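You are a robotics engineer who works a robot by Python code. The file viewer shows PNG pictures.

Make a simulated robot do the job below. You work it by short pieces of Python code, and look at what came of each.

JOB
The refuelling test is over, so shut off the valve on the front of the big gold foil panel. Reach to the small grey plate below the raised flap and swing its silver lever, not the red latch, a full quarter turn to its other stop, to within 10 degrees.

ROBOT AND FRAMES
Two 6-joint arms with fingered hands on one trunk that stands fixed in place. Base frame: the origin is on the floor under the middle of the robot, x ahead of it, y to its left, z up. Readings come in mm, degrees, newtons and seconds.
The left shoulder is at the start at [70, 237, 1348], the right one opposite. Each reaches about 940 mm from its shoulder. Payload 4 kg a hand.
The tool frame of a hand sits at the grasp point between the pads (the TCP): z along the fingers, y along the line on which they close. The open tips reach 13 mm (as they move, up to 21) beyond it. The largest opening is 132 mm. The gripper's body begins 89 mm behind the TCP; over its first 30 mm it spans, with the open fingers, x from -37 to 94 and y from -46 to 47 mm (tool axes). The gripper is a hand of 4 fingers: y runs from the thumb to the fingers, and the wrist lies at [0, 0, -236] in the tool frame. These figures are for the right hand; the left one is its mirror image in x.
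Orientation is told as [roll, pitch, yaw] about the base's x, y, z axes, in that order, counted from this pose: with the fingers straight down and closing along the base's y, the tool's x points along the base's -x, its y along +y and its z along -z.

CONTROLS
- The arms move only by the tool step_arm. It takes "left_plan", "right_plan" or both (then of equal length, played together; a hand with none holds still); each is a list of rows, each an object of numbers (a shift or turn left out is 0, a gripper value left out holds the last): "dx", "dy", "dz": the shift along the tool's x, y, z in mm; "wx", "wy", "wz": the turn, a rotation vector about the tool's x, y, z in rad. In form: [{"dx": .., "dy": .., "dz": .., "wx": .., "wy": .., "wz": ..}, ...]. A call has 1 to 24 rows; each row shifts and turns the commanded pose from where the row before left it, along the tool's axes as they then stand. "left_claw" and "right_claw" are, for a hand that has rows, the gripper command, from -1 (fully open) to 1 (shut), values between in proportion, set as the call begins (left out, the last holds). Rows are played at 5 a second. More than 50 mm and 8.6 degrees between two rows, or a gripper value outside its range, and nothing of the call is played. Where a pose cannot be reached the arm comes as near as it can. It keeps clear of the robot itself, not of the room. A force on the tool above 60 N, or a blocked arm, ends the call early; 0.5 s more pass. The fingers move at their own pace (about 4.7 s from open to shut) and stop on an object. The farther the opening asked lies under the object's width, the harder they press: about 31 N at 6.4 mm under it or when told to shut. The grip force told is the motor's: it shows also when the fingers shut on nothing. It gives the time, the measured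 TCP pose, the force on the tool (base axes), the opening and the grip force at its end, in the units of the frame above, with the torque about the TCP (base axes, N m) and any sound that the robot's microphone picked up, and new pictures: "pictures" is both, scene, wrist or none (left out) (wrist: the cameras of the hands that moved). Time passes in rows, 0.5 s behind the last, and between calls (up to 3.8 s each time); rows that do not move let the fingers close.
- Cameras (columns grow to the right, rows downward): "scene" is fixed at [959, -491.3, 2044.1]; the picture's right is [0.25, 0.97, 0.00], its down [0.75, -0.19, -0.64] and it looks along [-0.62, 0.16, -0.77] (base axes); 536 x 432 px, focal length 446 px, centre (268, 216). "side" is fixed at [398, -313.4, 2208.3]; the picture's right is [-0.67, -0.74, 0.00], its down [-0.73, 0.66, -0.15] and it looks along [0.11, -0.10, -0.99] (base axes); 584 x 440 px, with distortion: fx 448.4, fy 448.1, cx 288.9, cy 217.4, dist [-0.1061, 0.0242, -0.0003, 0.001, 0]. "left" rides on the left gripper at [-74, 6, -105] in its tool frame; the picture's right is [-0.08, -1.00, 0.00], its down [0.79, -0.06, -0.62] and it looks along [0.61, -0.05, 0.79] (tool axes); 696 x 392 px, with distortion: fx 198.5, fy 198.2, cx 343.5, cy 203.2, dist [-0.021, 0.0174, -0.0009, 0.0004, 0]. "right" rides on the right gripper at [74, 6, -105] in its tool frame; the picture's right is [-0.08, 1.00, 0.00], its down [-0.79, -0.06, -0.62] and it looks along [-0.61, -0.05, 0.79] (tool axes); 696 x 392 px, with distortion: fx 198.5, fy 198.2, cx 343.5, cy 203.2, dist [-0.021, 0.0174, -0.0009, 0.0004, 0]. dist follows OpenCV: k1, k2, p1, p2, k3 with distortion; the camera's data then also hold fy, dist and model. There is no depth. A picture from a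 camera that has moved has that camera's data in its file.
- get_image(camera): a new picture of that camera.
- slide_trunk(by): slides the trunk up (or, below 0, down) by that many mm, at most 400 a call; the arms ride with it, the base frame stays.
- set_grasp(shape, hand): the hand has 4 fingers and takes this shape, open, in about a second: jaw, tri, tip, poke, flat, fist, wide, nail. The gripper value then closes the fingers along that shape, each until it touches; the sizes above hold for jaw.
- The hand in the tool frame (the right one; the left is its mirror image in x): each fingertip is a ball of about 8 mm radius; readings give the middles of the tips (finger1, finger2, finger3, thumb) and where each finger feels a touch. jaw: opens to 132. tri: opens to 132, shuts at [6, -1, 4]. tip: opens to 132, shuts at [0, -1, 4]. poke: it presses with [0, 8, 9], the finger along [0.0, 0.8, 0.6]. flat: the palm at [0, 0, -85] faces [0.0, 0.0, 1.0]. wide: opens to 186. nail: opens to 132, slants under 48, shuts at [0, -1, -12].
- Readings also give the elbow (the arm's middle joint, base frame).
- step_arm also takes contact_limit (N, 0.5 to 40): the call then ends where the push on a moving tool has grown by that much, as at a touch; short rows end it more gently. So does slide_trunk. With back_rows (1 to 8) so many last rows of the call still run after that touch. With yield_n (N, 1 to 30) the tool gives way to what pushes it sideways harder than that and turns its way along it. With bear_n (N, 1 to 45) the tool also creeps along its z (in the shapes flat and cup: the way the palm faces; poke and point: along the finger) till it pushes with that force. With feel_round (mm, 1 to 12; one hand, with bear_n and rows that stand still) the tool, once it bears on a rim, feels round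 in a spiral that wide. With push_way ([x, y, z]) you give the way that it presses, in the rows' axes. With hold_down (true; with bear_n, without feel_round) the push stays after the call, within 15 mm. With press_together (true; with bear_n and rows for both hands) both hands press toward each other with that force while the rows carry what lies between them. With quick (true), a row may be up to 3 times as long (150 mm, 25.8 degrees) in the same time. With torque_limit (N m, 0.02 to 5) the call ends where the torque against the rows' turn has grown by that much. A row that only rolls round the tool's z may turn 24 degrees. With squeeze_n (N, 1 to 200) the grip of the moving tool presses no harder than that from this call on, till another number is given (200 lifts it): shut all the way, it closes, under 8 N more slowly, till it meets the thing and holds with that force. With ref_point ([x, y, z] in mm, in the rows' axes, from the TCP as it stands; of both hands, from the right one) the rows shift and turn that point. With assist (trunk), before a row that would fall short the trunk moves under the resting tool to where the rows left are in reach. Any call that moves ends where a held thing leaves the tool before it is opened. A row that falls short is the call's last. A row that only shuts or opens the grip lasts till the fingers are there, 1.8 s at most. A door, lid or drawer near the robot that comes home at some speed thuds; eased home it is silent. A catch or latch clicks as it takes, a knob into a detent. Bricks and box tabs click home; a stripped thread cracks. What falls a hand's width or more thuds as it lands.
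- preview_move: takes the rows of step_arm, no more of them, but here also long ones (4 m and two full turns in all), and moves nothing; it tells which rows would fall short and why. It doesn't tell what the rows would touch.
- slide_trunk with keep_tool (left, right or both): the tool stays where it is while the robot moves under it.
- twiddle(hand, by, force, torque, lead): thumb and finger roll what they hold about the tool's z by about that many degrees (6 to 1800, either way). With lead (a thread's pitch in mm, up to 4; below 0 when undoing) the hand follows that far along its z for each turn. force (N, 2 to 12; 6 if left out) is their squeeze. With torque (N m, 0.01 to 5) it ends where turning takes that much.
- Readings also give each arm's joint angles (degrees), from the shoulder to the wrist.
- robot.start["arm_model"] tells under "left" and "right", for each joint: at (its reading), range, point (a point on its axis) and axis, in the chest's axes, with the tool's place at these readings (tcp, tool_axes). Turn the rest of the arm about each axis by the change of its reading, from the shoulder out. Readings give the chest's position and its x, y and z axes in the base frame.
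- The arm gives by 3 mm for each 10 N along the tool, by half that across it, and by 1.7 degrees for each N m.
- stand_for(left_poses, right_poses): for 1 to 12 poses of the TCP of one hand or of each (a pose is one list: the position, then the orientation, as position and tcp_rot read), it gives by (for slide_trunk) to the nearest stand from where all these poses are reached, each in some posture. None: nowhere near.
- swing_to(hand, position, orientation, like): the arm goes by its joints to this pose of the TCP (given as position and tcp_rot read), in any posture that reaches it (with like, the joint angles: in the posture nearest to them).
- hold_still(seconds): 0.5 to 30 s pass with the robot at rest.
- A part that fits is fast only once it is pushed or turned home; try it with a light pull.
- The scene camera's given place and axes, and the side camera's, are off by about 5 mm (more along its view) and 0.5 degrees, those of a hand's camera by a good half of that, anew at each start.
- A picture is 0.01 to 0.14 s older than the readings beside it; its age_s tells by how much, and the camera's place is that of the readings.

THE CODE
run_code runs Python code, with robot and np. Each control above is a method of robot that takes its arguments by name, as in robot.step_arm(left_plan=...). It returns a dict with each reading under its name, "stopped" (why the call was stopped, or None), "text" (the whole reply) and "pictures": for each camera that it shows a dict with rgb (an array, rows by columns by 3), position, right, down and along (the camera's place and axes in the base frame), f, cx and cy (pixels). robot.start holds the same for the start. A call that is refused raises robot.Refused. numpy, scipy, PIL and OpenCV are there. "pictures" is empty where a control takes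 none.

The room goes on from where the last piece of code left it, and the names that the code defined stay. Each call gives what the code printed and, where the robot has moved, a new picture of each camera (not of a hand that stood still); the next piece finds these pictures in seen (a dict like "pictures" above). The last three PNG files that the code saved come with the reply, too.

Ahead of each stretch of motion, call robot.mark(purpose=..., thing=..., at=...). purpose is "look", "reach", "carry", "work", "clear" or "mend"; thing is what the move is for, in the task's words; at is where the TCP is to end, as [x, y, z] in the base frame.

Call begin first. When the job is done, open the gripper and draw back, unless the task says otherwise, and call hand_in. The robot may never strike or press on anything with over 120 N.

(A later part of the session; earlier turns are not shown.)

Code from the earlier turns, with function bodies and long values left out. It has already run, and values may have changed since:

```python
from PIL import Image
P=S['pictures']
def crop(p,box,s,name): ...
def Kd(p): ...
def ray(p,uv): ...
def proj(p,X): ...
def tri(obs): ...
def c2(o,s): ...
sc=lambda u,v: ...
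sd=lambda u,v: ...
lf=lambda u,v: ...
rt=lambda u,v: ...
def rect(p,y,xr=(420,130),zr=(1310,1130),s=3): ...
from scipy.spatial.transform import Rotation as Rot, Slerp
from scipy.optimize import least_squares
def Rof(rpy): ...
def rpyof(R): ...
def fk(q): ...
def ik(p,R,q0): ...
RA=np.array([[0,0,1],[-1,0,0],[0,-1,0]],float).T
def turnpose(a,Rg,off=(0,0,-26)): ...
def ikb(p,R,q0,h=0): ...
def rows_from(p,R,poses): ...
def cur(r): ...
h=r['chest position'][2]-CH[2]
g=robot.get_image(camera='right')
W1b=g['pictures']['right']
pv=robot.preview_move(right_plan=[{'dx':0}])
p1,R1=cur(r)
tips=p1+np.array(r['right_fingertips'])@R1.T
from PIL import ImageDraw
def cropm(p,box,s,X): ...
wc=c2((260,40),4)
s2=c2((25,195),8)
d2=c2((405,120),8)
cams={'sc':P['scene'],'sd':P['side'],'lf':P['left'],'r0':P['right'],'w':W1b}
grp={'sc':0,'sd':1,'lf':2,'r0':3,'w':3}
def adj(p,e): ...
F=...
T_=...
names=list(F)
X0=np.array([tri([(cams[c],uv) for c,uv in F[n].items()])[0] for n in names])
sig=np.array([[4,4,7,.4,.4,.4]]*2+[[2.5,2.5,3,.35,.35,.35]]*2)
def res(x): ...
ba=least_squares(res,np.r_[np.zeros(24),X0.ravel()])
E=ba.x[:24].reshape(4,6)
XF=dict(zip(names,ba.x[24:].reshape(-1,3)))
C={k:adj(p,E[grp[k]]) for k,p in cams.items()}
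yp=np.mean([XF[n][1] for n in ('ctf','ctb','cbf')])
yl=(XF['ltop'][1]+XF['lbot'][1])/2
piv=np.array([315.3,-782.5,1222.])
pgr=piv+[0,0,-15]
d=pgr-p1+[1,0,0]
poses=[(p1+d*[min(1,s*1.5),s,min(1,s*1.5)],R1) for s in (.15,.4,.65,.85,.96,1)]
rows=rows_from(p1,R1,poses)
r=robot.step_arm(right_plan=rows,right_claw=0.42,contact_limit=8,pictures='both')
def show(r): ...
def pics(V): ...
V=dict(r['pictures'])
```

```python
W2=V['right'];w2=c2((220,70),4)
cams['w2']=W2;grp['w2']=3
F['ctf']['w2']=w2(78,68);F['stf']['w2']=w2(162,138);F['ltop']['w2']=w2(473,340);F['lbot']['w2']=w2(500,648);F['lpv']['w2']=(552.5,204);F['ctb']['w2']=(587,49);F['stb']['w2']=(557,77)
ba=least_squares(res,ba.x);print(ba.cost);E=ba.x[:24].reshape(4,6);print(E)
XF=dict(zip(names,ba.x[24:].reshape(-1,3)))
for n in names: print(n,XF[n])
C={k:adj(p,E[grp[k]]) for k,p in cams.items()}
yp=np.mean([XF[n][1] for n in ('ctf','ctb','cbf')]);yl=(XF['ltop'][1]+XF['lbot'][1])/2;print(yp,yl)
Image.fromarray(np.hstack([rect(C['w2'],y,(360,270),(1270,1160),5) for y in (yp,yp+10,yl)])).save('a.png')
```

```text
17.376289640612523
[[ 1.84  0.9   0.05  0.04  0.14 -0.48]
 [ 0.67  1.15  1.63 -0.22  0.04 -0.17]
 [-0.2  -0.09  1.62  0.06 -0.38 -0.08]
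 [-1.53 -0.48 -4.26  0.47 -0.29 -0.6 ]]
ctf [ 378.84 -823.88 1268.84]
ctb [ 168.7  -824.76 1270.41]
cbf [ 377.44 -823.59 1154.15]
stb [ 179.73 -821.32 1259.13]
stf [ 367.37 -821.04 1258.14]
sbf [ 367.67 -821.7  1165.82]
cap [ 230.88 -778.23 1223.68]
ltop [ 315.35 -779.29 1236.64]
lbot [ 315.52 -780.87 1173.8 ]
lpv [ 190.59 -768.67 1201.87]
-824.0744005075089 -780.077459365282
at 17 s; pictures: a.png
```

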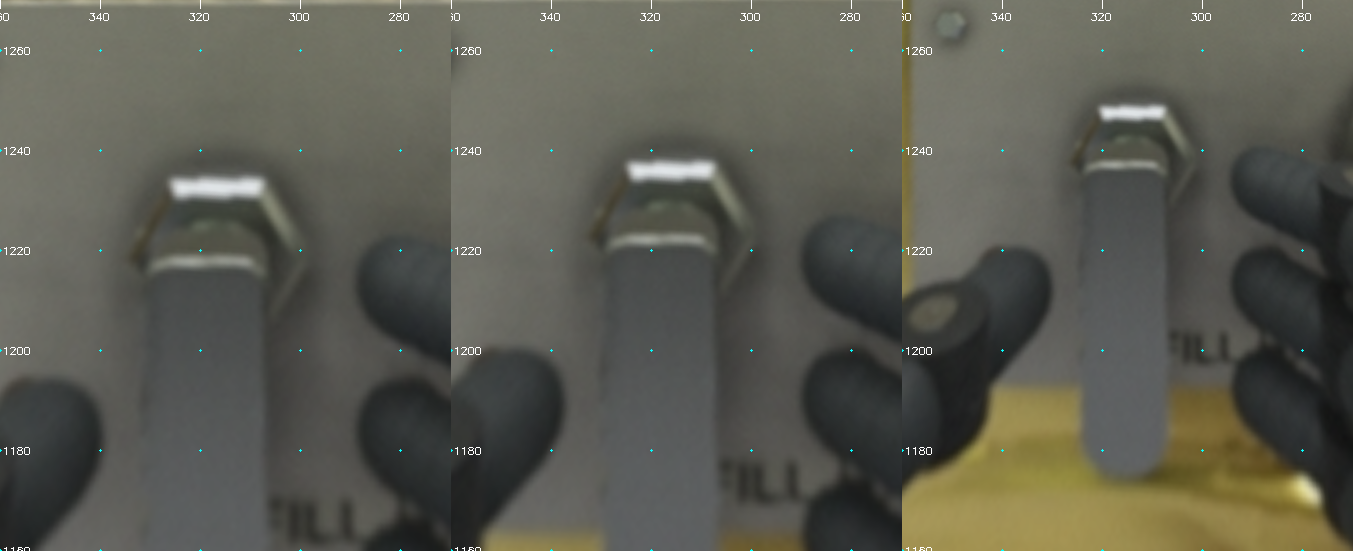

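```python
piv=np.array([315.5,-783,1222.5])
robot.mark(purpose='reach',thing='silver lever',at=[314.7,-783,1206])
p,R=cur(r)
rows=rows_from(p,R,[(p+[3.3,0.5,1.2],R)])+[{'dx':0}]*5
r=robot.step_arm(right_plan=rows,right_claw=1,squeeze_n=25,pictures='both')
show(r)
V=dict(r['pictures']);V['side']=robot.get_image(camera='side')['pictures']['side'];pics(V)
print(robot.preview_move(right_plan=[{'dx':0}])['text'])
```

```text
stopped: None
t: 18.5
right_position: [312.9, -783.5, 1207.6]
right_tcp_rot: [10.8, 89.7, 100.9]
right_force: [-1.0, -2.2, 0.1]
right_mean force: [-0.68, -0.1, 0.06]
right_ft_torque: [-0.02, 0.0, -0.02]
right_gripper_width: 13.6
right_finger_force: 25.1
right_shape: jaw
right_fingertips: [[23.0, 12.5, 4.3], [-0.1, 13.3, 5.4], [-23.2, 12.6, 5.2], [0.0, -16.7, 3.1]]
right_touch: [[22.6, 8.3, 5.0], [0.0, 7.8, 5.2], [-23.5, 7.5, 4.8], [0.1, -10.0, 3.2]]
right_joint angles: [25.1, 125.7, 0.0, 91.2, -144.0, 91.1, -24.5]
right_elbow: [9.5, -528.8, 1051.6]
right joints allow a turn about the tool's z of: [190.0, -140.0]
chest position: [-0.3, 0.1, 848.5]
every row is in reach
right fingertips at the last pose, as now bent (base frame): [[301.0, -789.0, 1230.0], [301.0, -789.0, 1207.0], [301.0, -789.0, 1184.0], [331.0, -787.0, 1207.0]]
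at 18 s; pictures: scene, right, side, a.png, b.png, c.png
```

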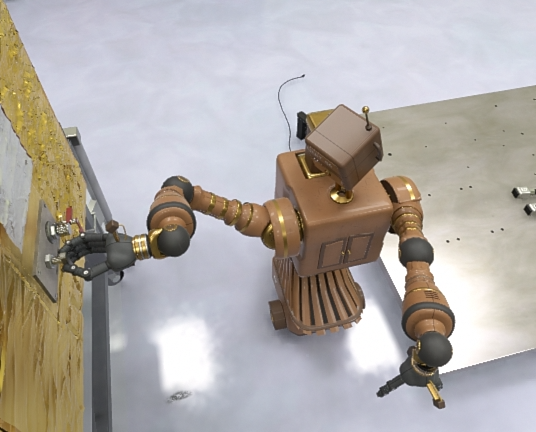

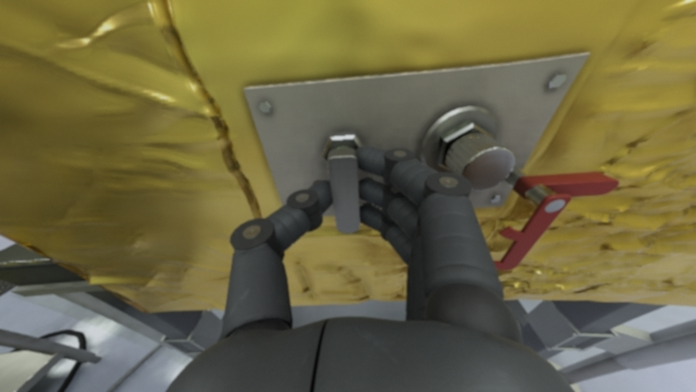

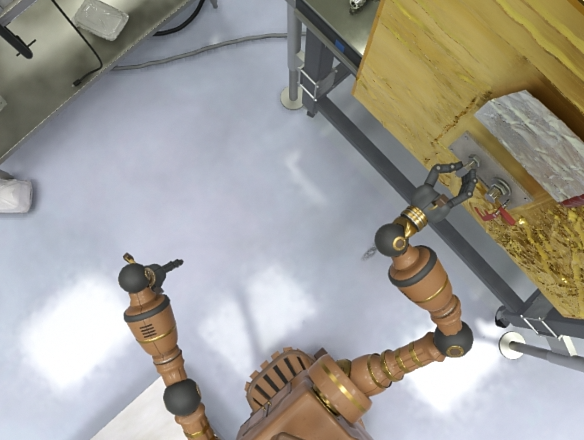

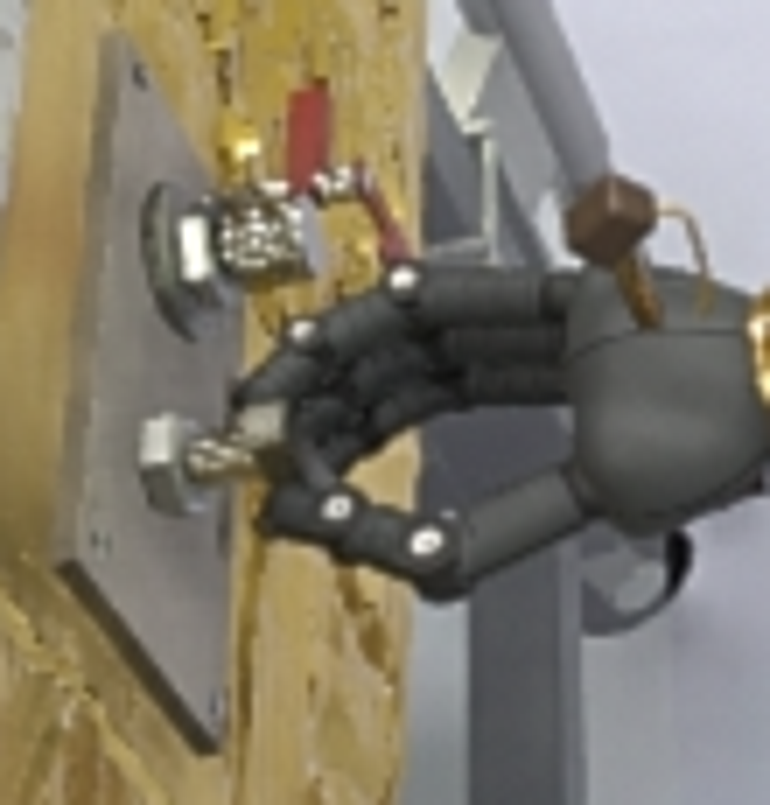

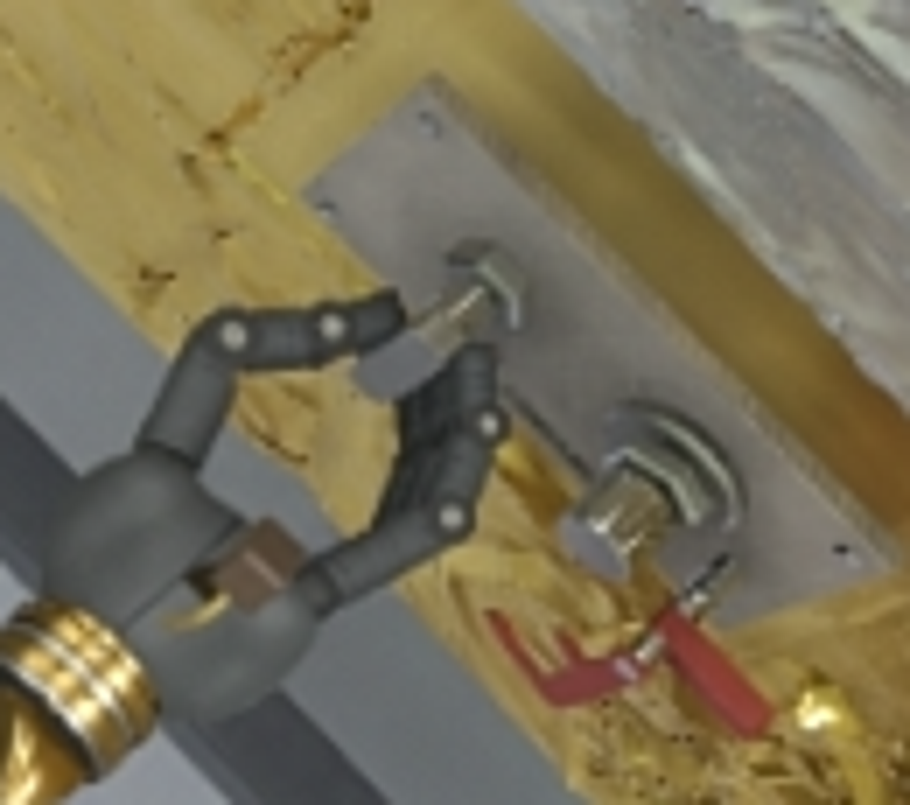

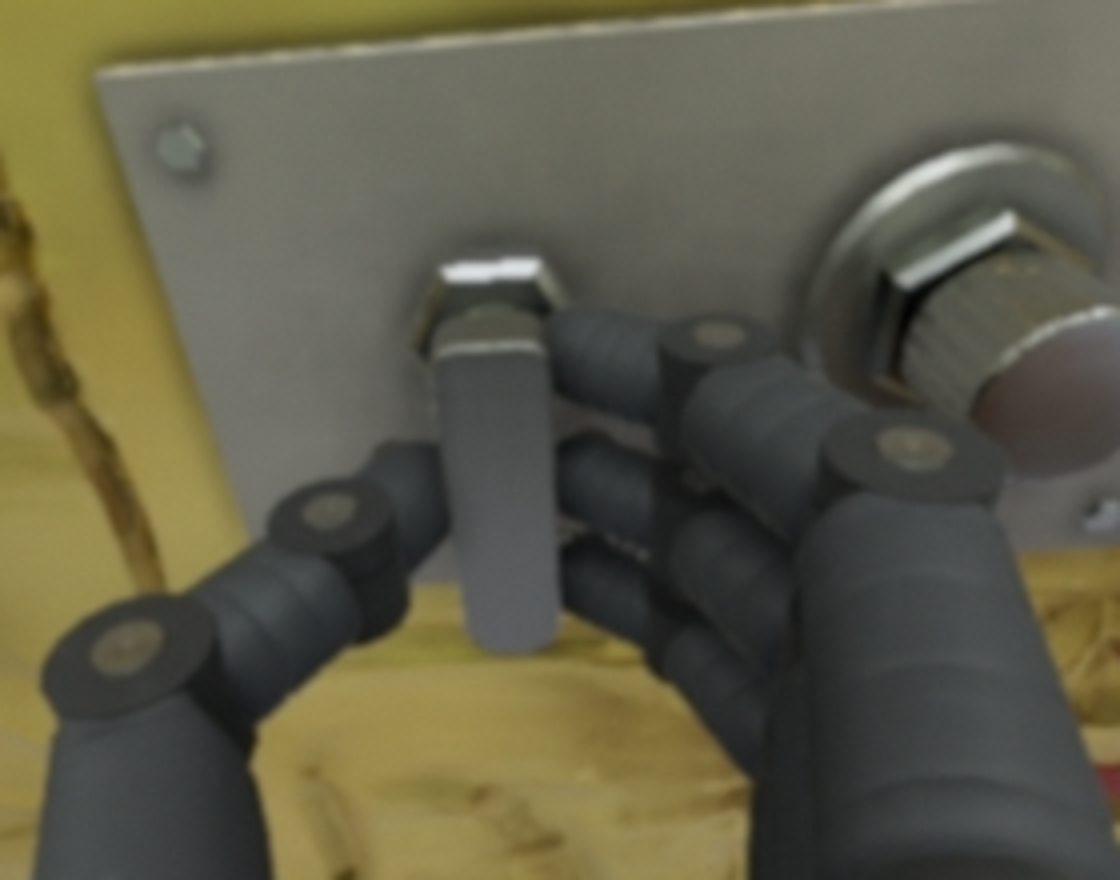

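```python
robot.mark(purpose='work',thing='silver lever',at=[330,-783,1221.5])
pG,RG=cur(r)
ref=[15,-1.2,0]
r=robot.step_arm(right_plan=[{'wz':float(np.radians(a))} for a in (1.5,2,2,2,2,2.5)],ref_point=ref,torque_limit=0.4,pictures='both')
show(r)
def ang(r):
    p,R=cur(r);return np.degrees(Rot.from_matrix(RA.T@R).as_rotvec())
print(ang(r))
V=dict(r['pictures']);V['side']=robot.get_image(camera='side')['pictures']['side'];pics(V)
Image.fromarray(rect(adj(V['right'],E[3]),yl,(390,240),(1280,1160),5)).save('a.png')
```

```text
stopped: None
t: 21.0
right_position: [316.1, -785.1, 1208.1]
right_tcp_rot: [-89.8, 78.1, -0.2]
right_force: [-4.1, 0.5, 0.1]
right_ft_torque: [0.09, 0.19, -0.07]
right_gripper_width: 13.5
right_finger_force: 24.9
right_shape: jaw
right_fingertips: [[23.0, 12.5, 4.3], [-0.1, 13.7, 4.9], [-23.7, 15.8, 5.2], [0.0, -15.3, 3.0]]
right_touch: [[23.2, 7.0, 4.9], [-0.7, 7.9, 5.0], [-22.4, 8.7, 4.8], [0.6, -9.8, 2.6]]
right_joint angles: [24.2, 126.1, 0.0, 90.9, -144.0, 91.0, -12.1]
right_elbow: [11.5, -525.6, 1052.6]
right joints allow a turn about the tool's z of: [180.0, -160.0]
chest position: [-0.5, 0.0, 848.5]
[-0.4  0.  11.9]
at 21 s; pictures: scene, right, side, b.png, c.png, a.png
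```

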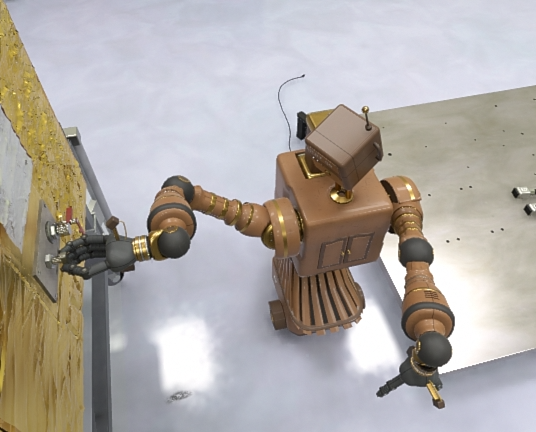

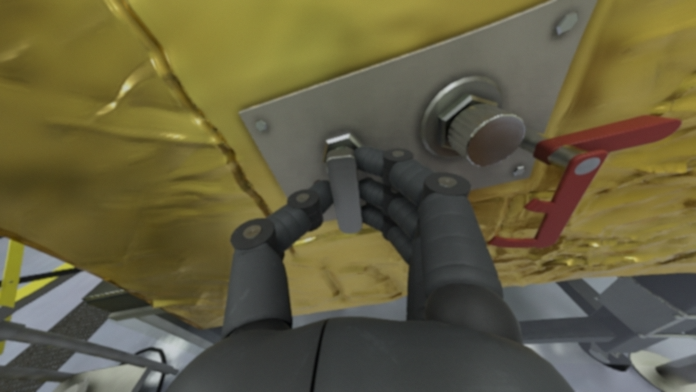

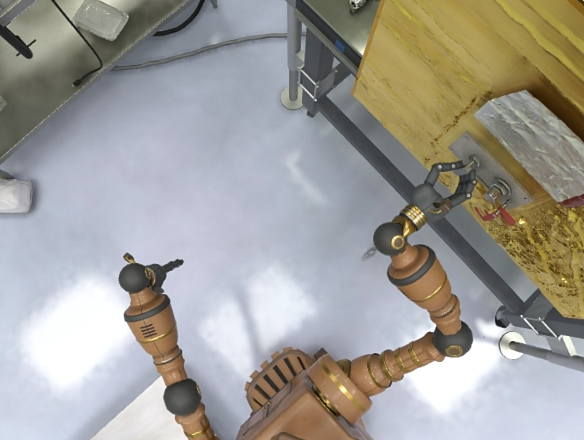

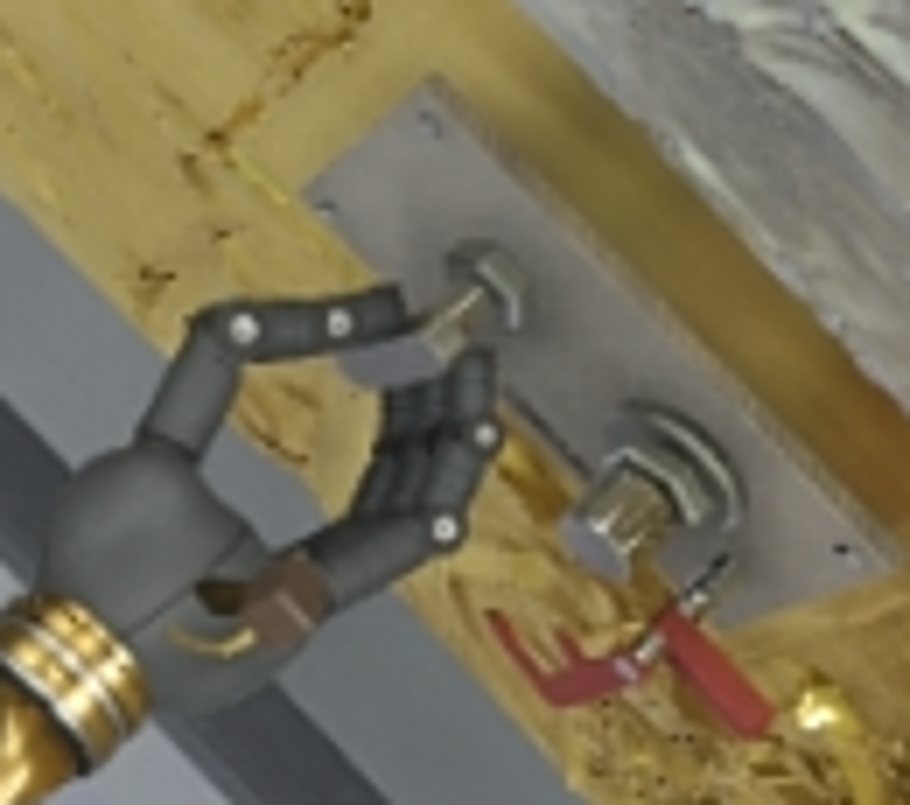

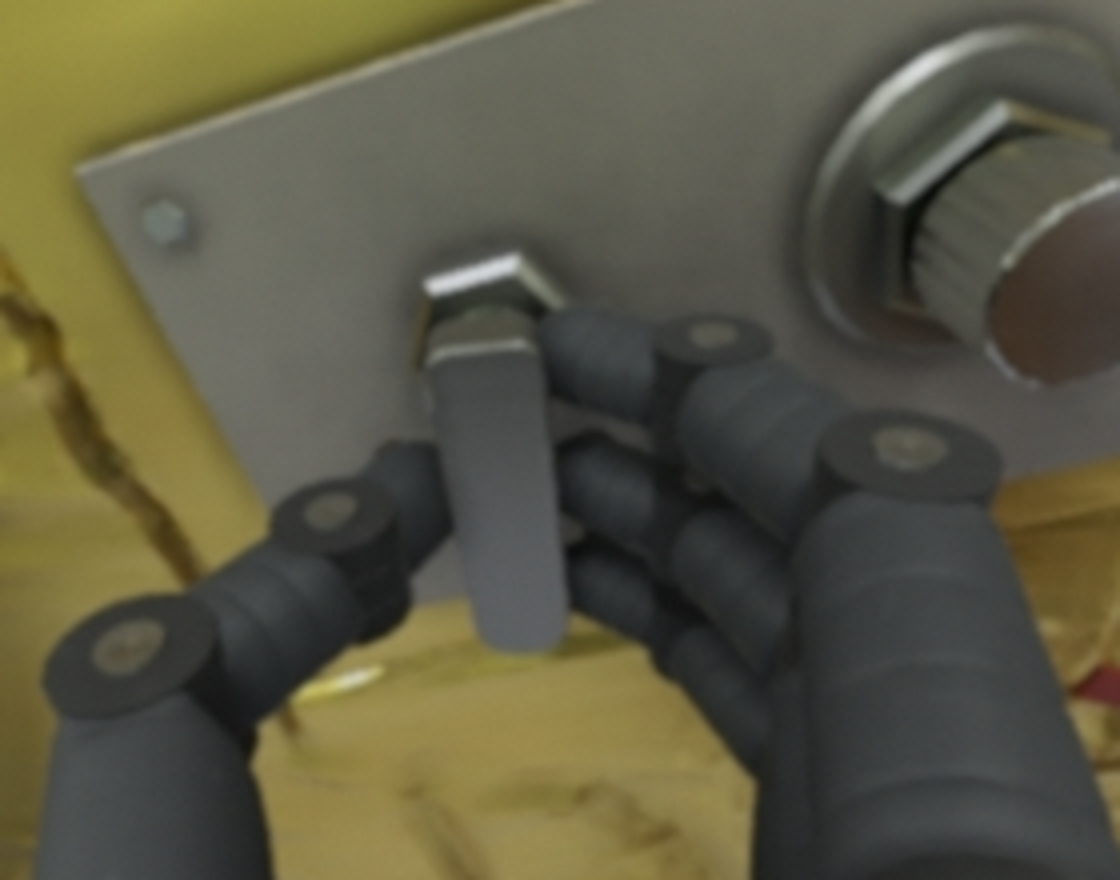

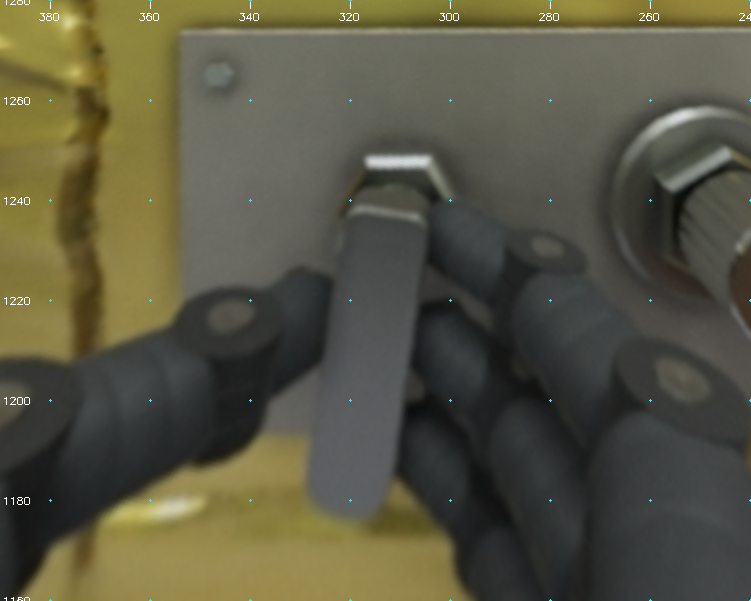

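```python
steps=[3,5,6,6,6,6,6,6,6,6,6,5,4,3,2,2,2,1.5,1.5,1]
print(sum(steps))
r=robot.step_arm(right_plan=[{'wz':float(np.radians(a))} for a in steps],ref_point=ref,torque_limit=0.35,pictures='both')
show(r);print(ang(r))
V=dict(r['pictures']);V['side']=robot.get_image(camera='side')['pictures']['side'];pics(V)
Image.fromarray(rect(adj(V['right'],E[3]),yl,(390,240),(1280,1160),5)).save('a.png')
```

```text
84.0
stopped: None
t: 25.2
right_position: [328.6, -783.7, 1220.3]
right_tcp_rot: [-89.6, -5.1, 0.3]
right_force: [-3.4, 1.4, -2.9]
right_ft_torque: [0.02, 0.37, 0.09]
right_gripper_width: 13.5
right_finger_force: 25.4
right_shape: jaw
right_fingertips: [[22.7, 11.9, 5.7], [-0.1, 13.7, 4.9], [-23.7, 15.8, 5.2], [0.0, -15.3, 3.0]]
right_touch: [[23.2, 5.7, 6.0], [0.0, 8.7, 5.0], [-22.6, 9.9, 5.1], [2.4, -9.8, 3.1]]
right_joint angles: [19.9, 130.4, 0.0, 86.9, -139.2, 87.6, 73.2]
right_elbow: [18.6, -508.1, 1079.6]
right joints allow a turn about the tool's z of: [90.0, -240.0]
chest position: [-0.3, 0.0, 848.4]
[-0.08 -0.58 95.1 ]
at 25 s; pictures: scene, right, side, b.png, c.png, a.png
```

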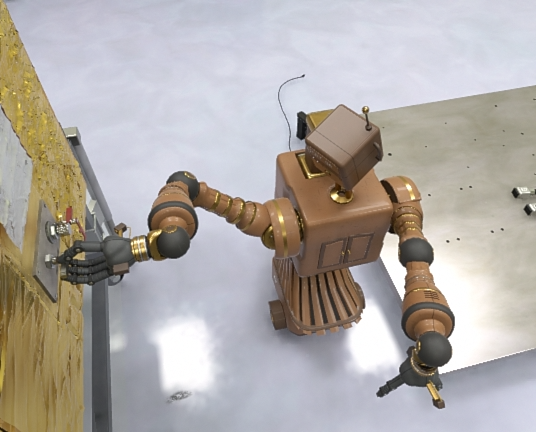

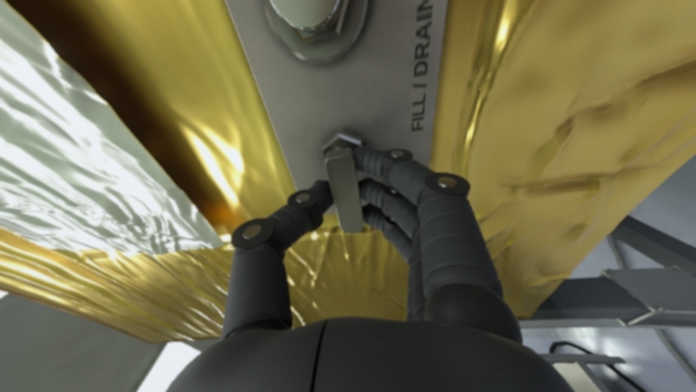

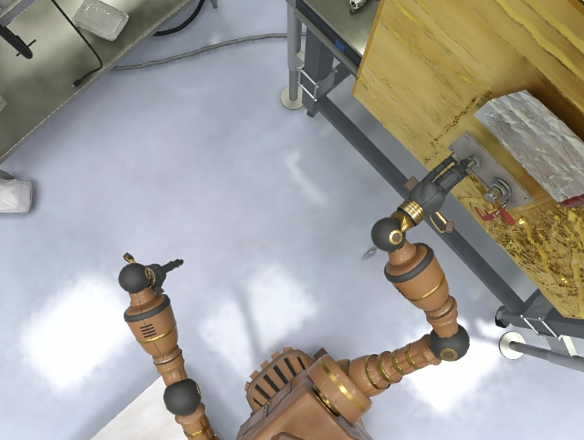

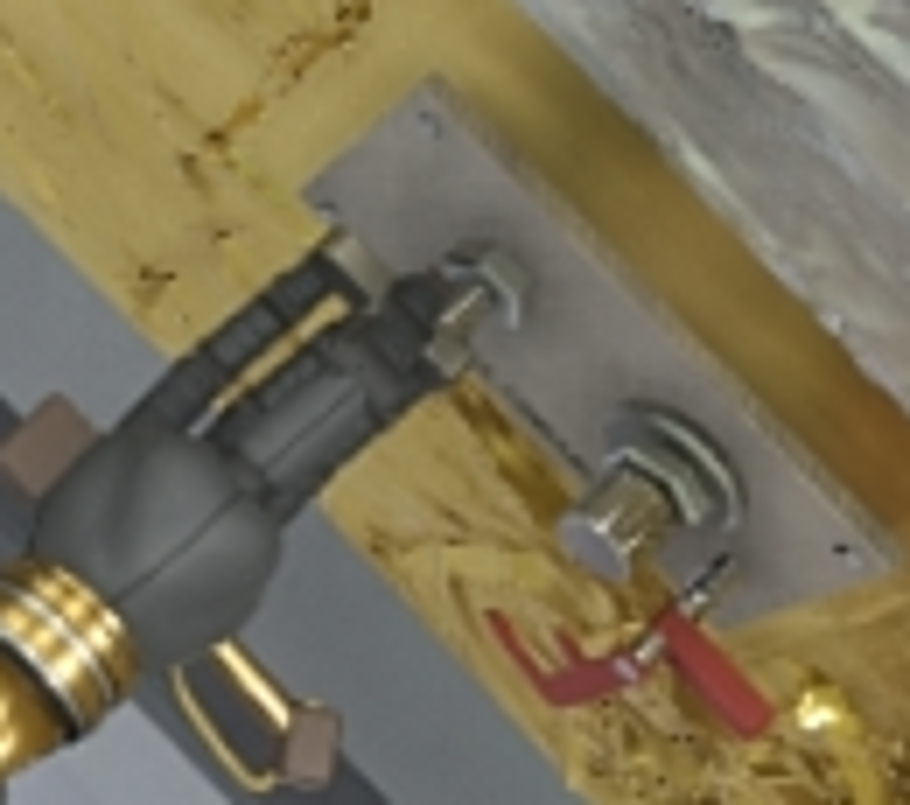

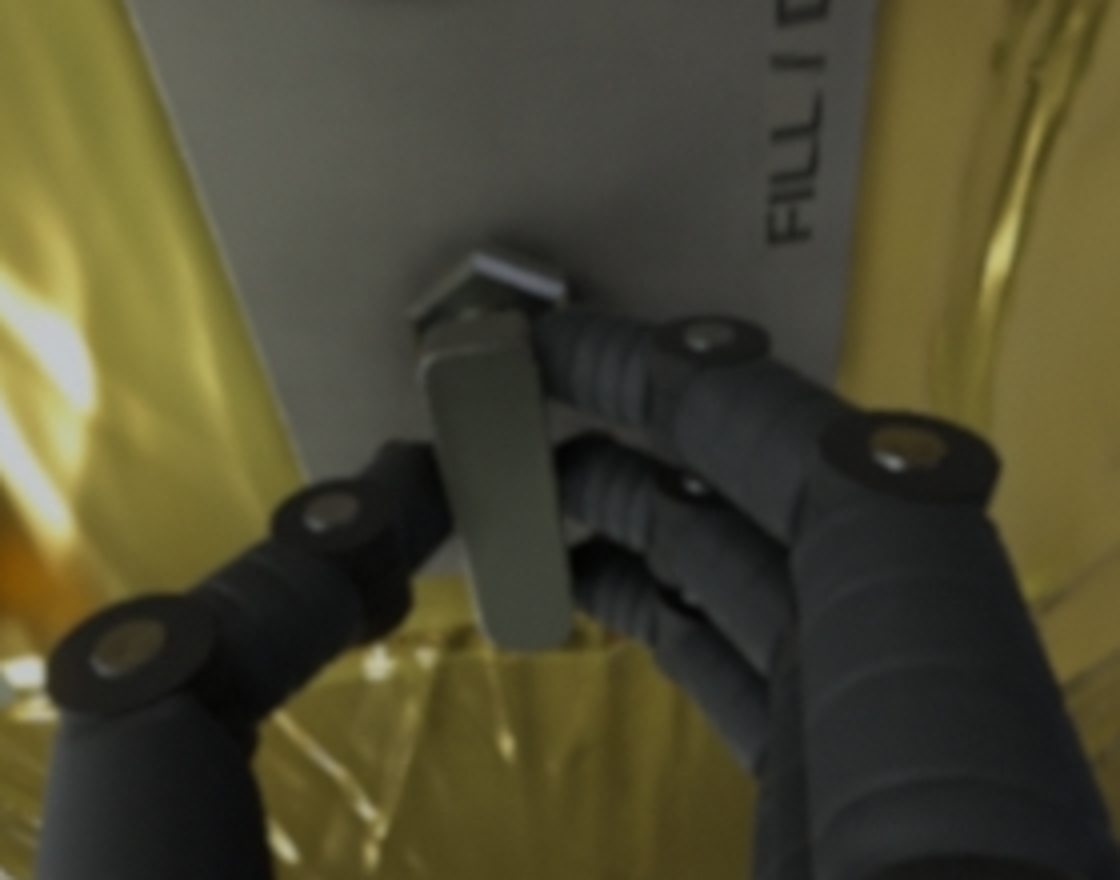

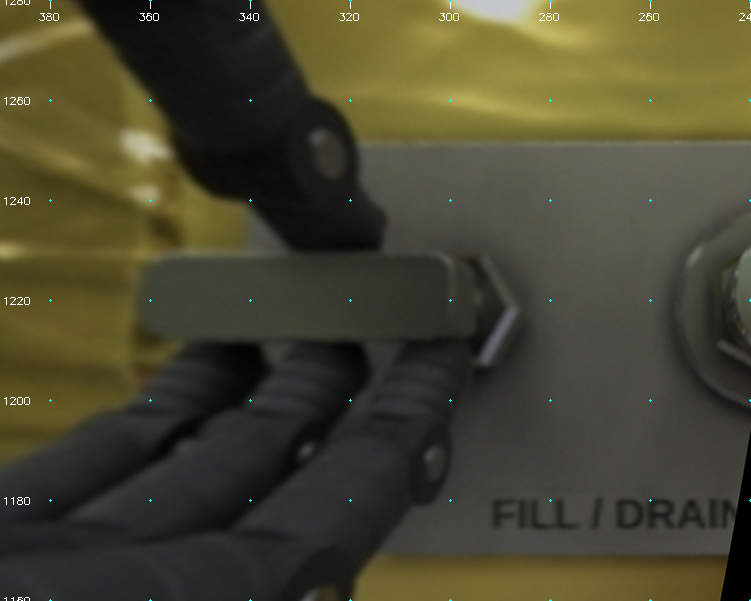

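```python
p,R=cur(r)
rows=[{'dz':0}]*3+[{'dz':-d} for d in (3,8,15,22,25,22,15,8,2)]
t=robot.preview_move(right_plan=rows)['text'];print(t)
assert 'every row is in reach' in t
robot.mark(purpose='clear',thing='silver lever',at=(p-120*R[:,2]).round(1).tolist())
r=robot.step_arm(right_plan=rows,right_claw=-1,pictures='both')
show(r)
V=dict(r['pictures']);V['side']=robot.get_image(camera='side')['pictures']['side'];pics(V)
Image.fromarray(rect(adj(V['right'],E[3]),yl,(400,160),(1290,1130),4)).save('c.png')
a=Image.fromarray(np.hstack([P['side']['rgb'][115:240,435:545],V['side']['rgb'][115:240,435:545]]));a.resize((a.width*6,a.height*6),Image.BICUBIC).save('b.png')
```

```text
every row is in reach
right fingertips at the last pose, as now bent (base frame): [[308.0, -669.0, 1208.0], [331.0, -669.0, 1209.0], [354.0, -669.0, 1210.0], [328.0, -667.0, 1238.0]]
stopped: None
t: 30.1
right_position: [328.3, -661.9, 1223.1]
right_tcp_rot: [-89.9, -6.0, 0.0]
right_force: [-0.7, 0.6, 1.6]
right_ft_torque: [0.01, 0.01, 0.0]
right_gripper_width: 131.3
right_finger_force: 0.0
right_shape: jaw
right_fingertips: [[23.3, 73.7, 5.2], [0.1, 73.7, 4.8], [-23.1, 73.8, 5.2], [-0.9, -76.6, 3.3]]
right_joint angles: [20.2, 144.3, 0.0, 100.9, -125.2, 96.4, 84.8]
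right_elbow: [-1.0, -445.2, 1133.1]
right joints allow a turn about the tool's z of: [80.0, -250.0]
chest position: [-0.1, 0.4, 848.5]
at 30 s; pictures: scene, right, side, a.png, c.png, b.png
```

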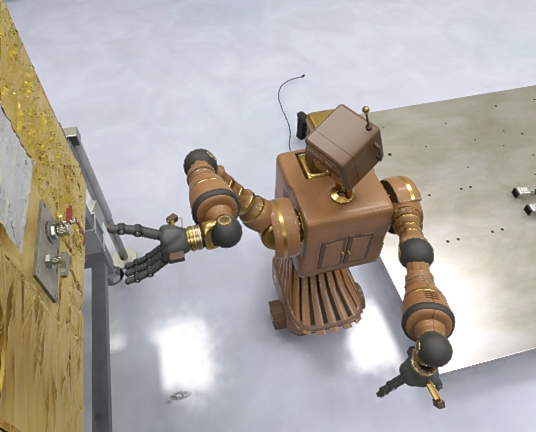

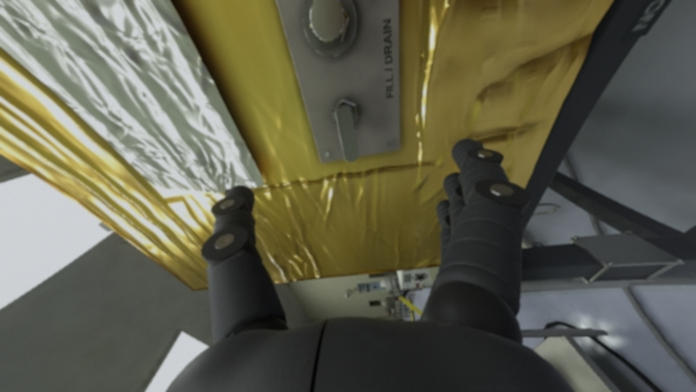

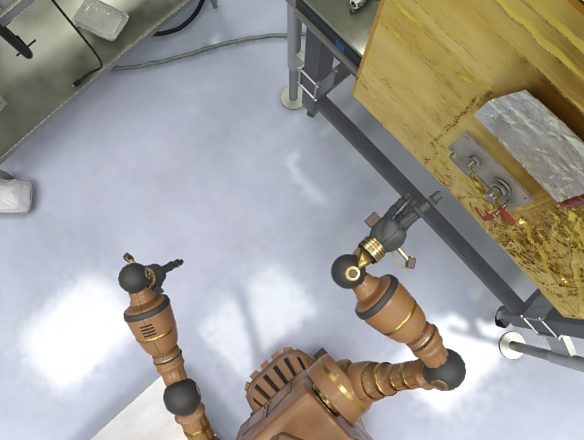

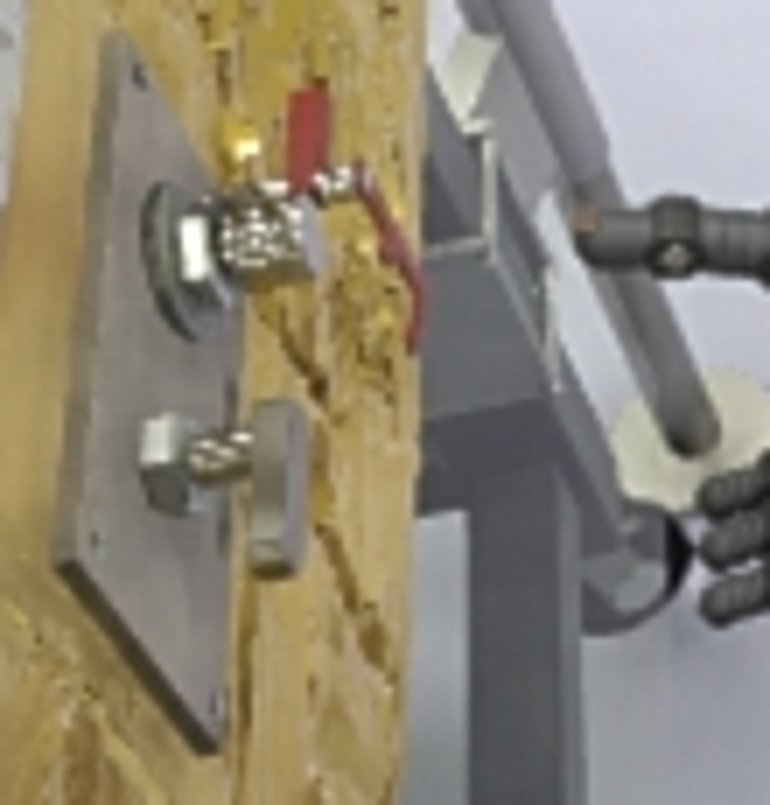

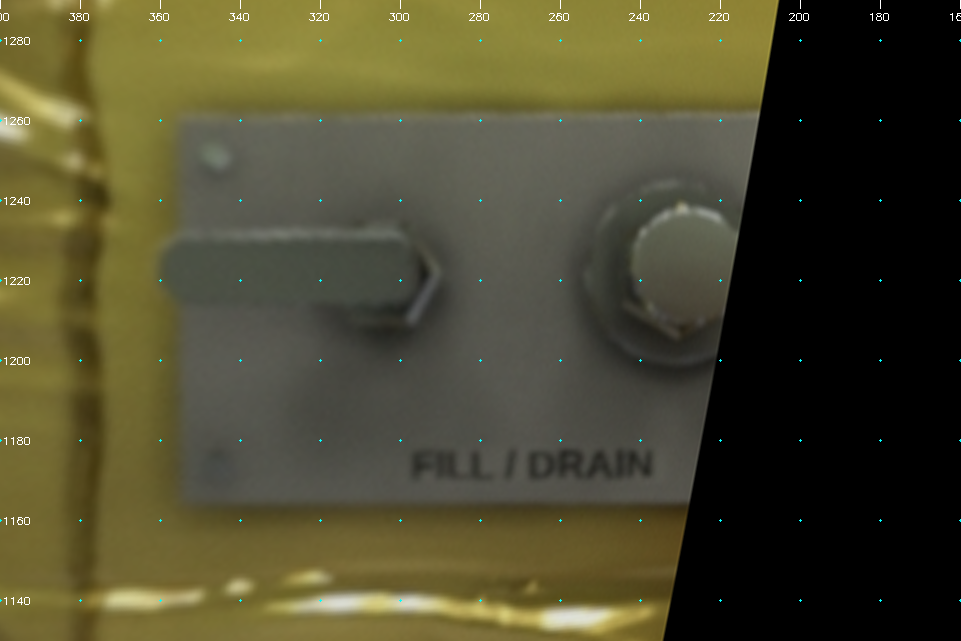

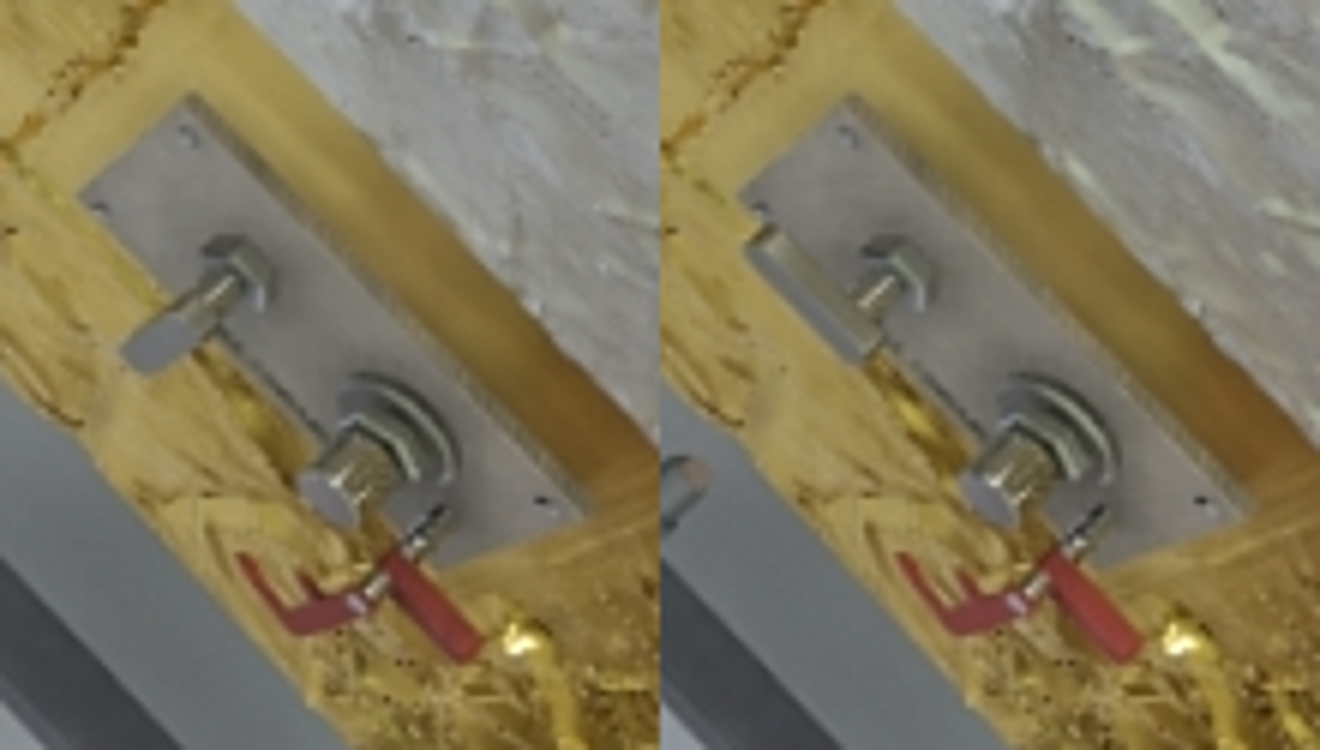

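Request:
hand_in()

```text
Handed in.
```

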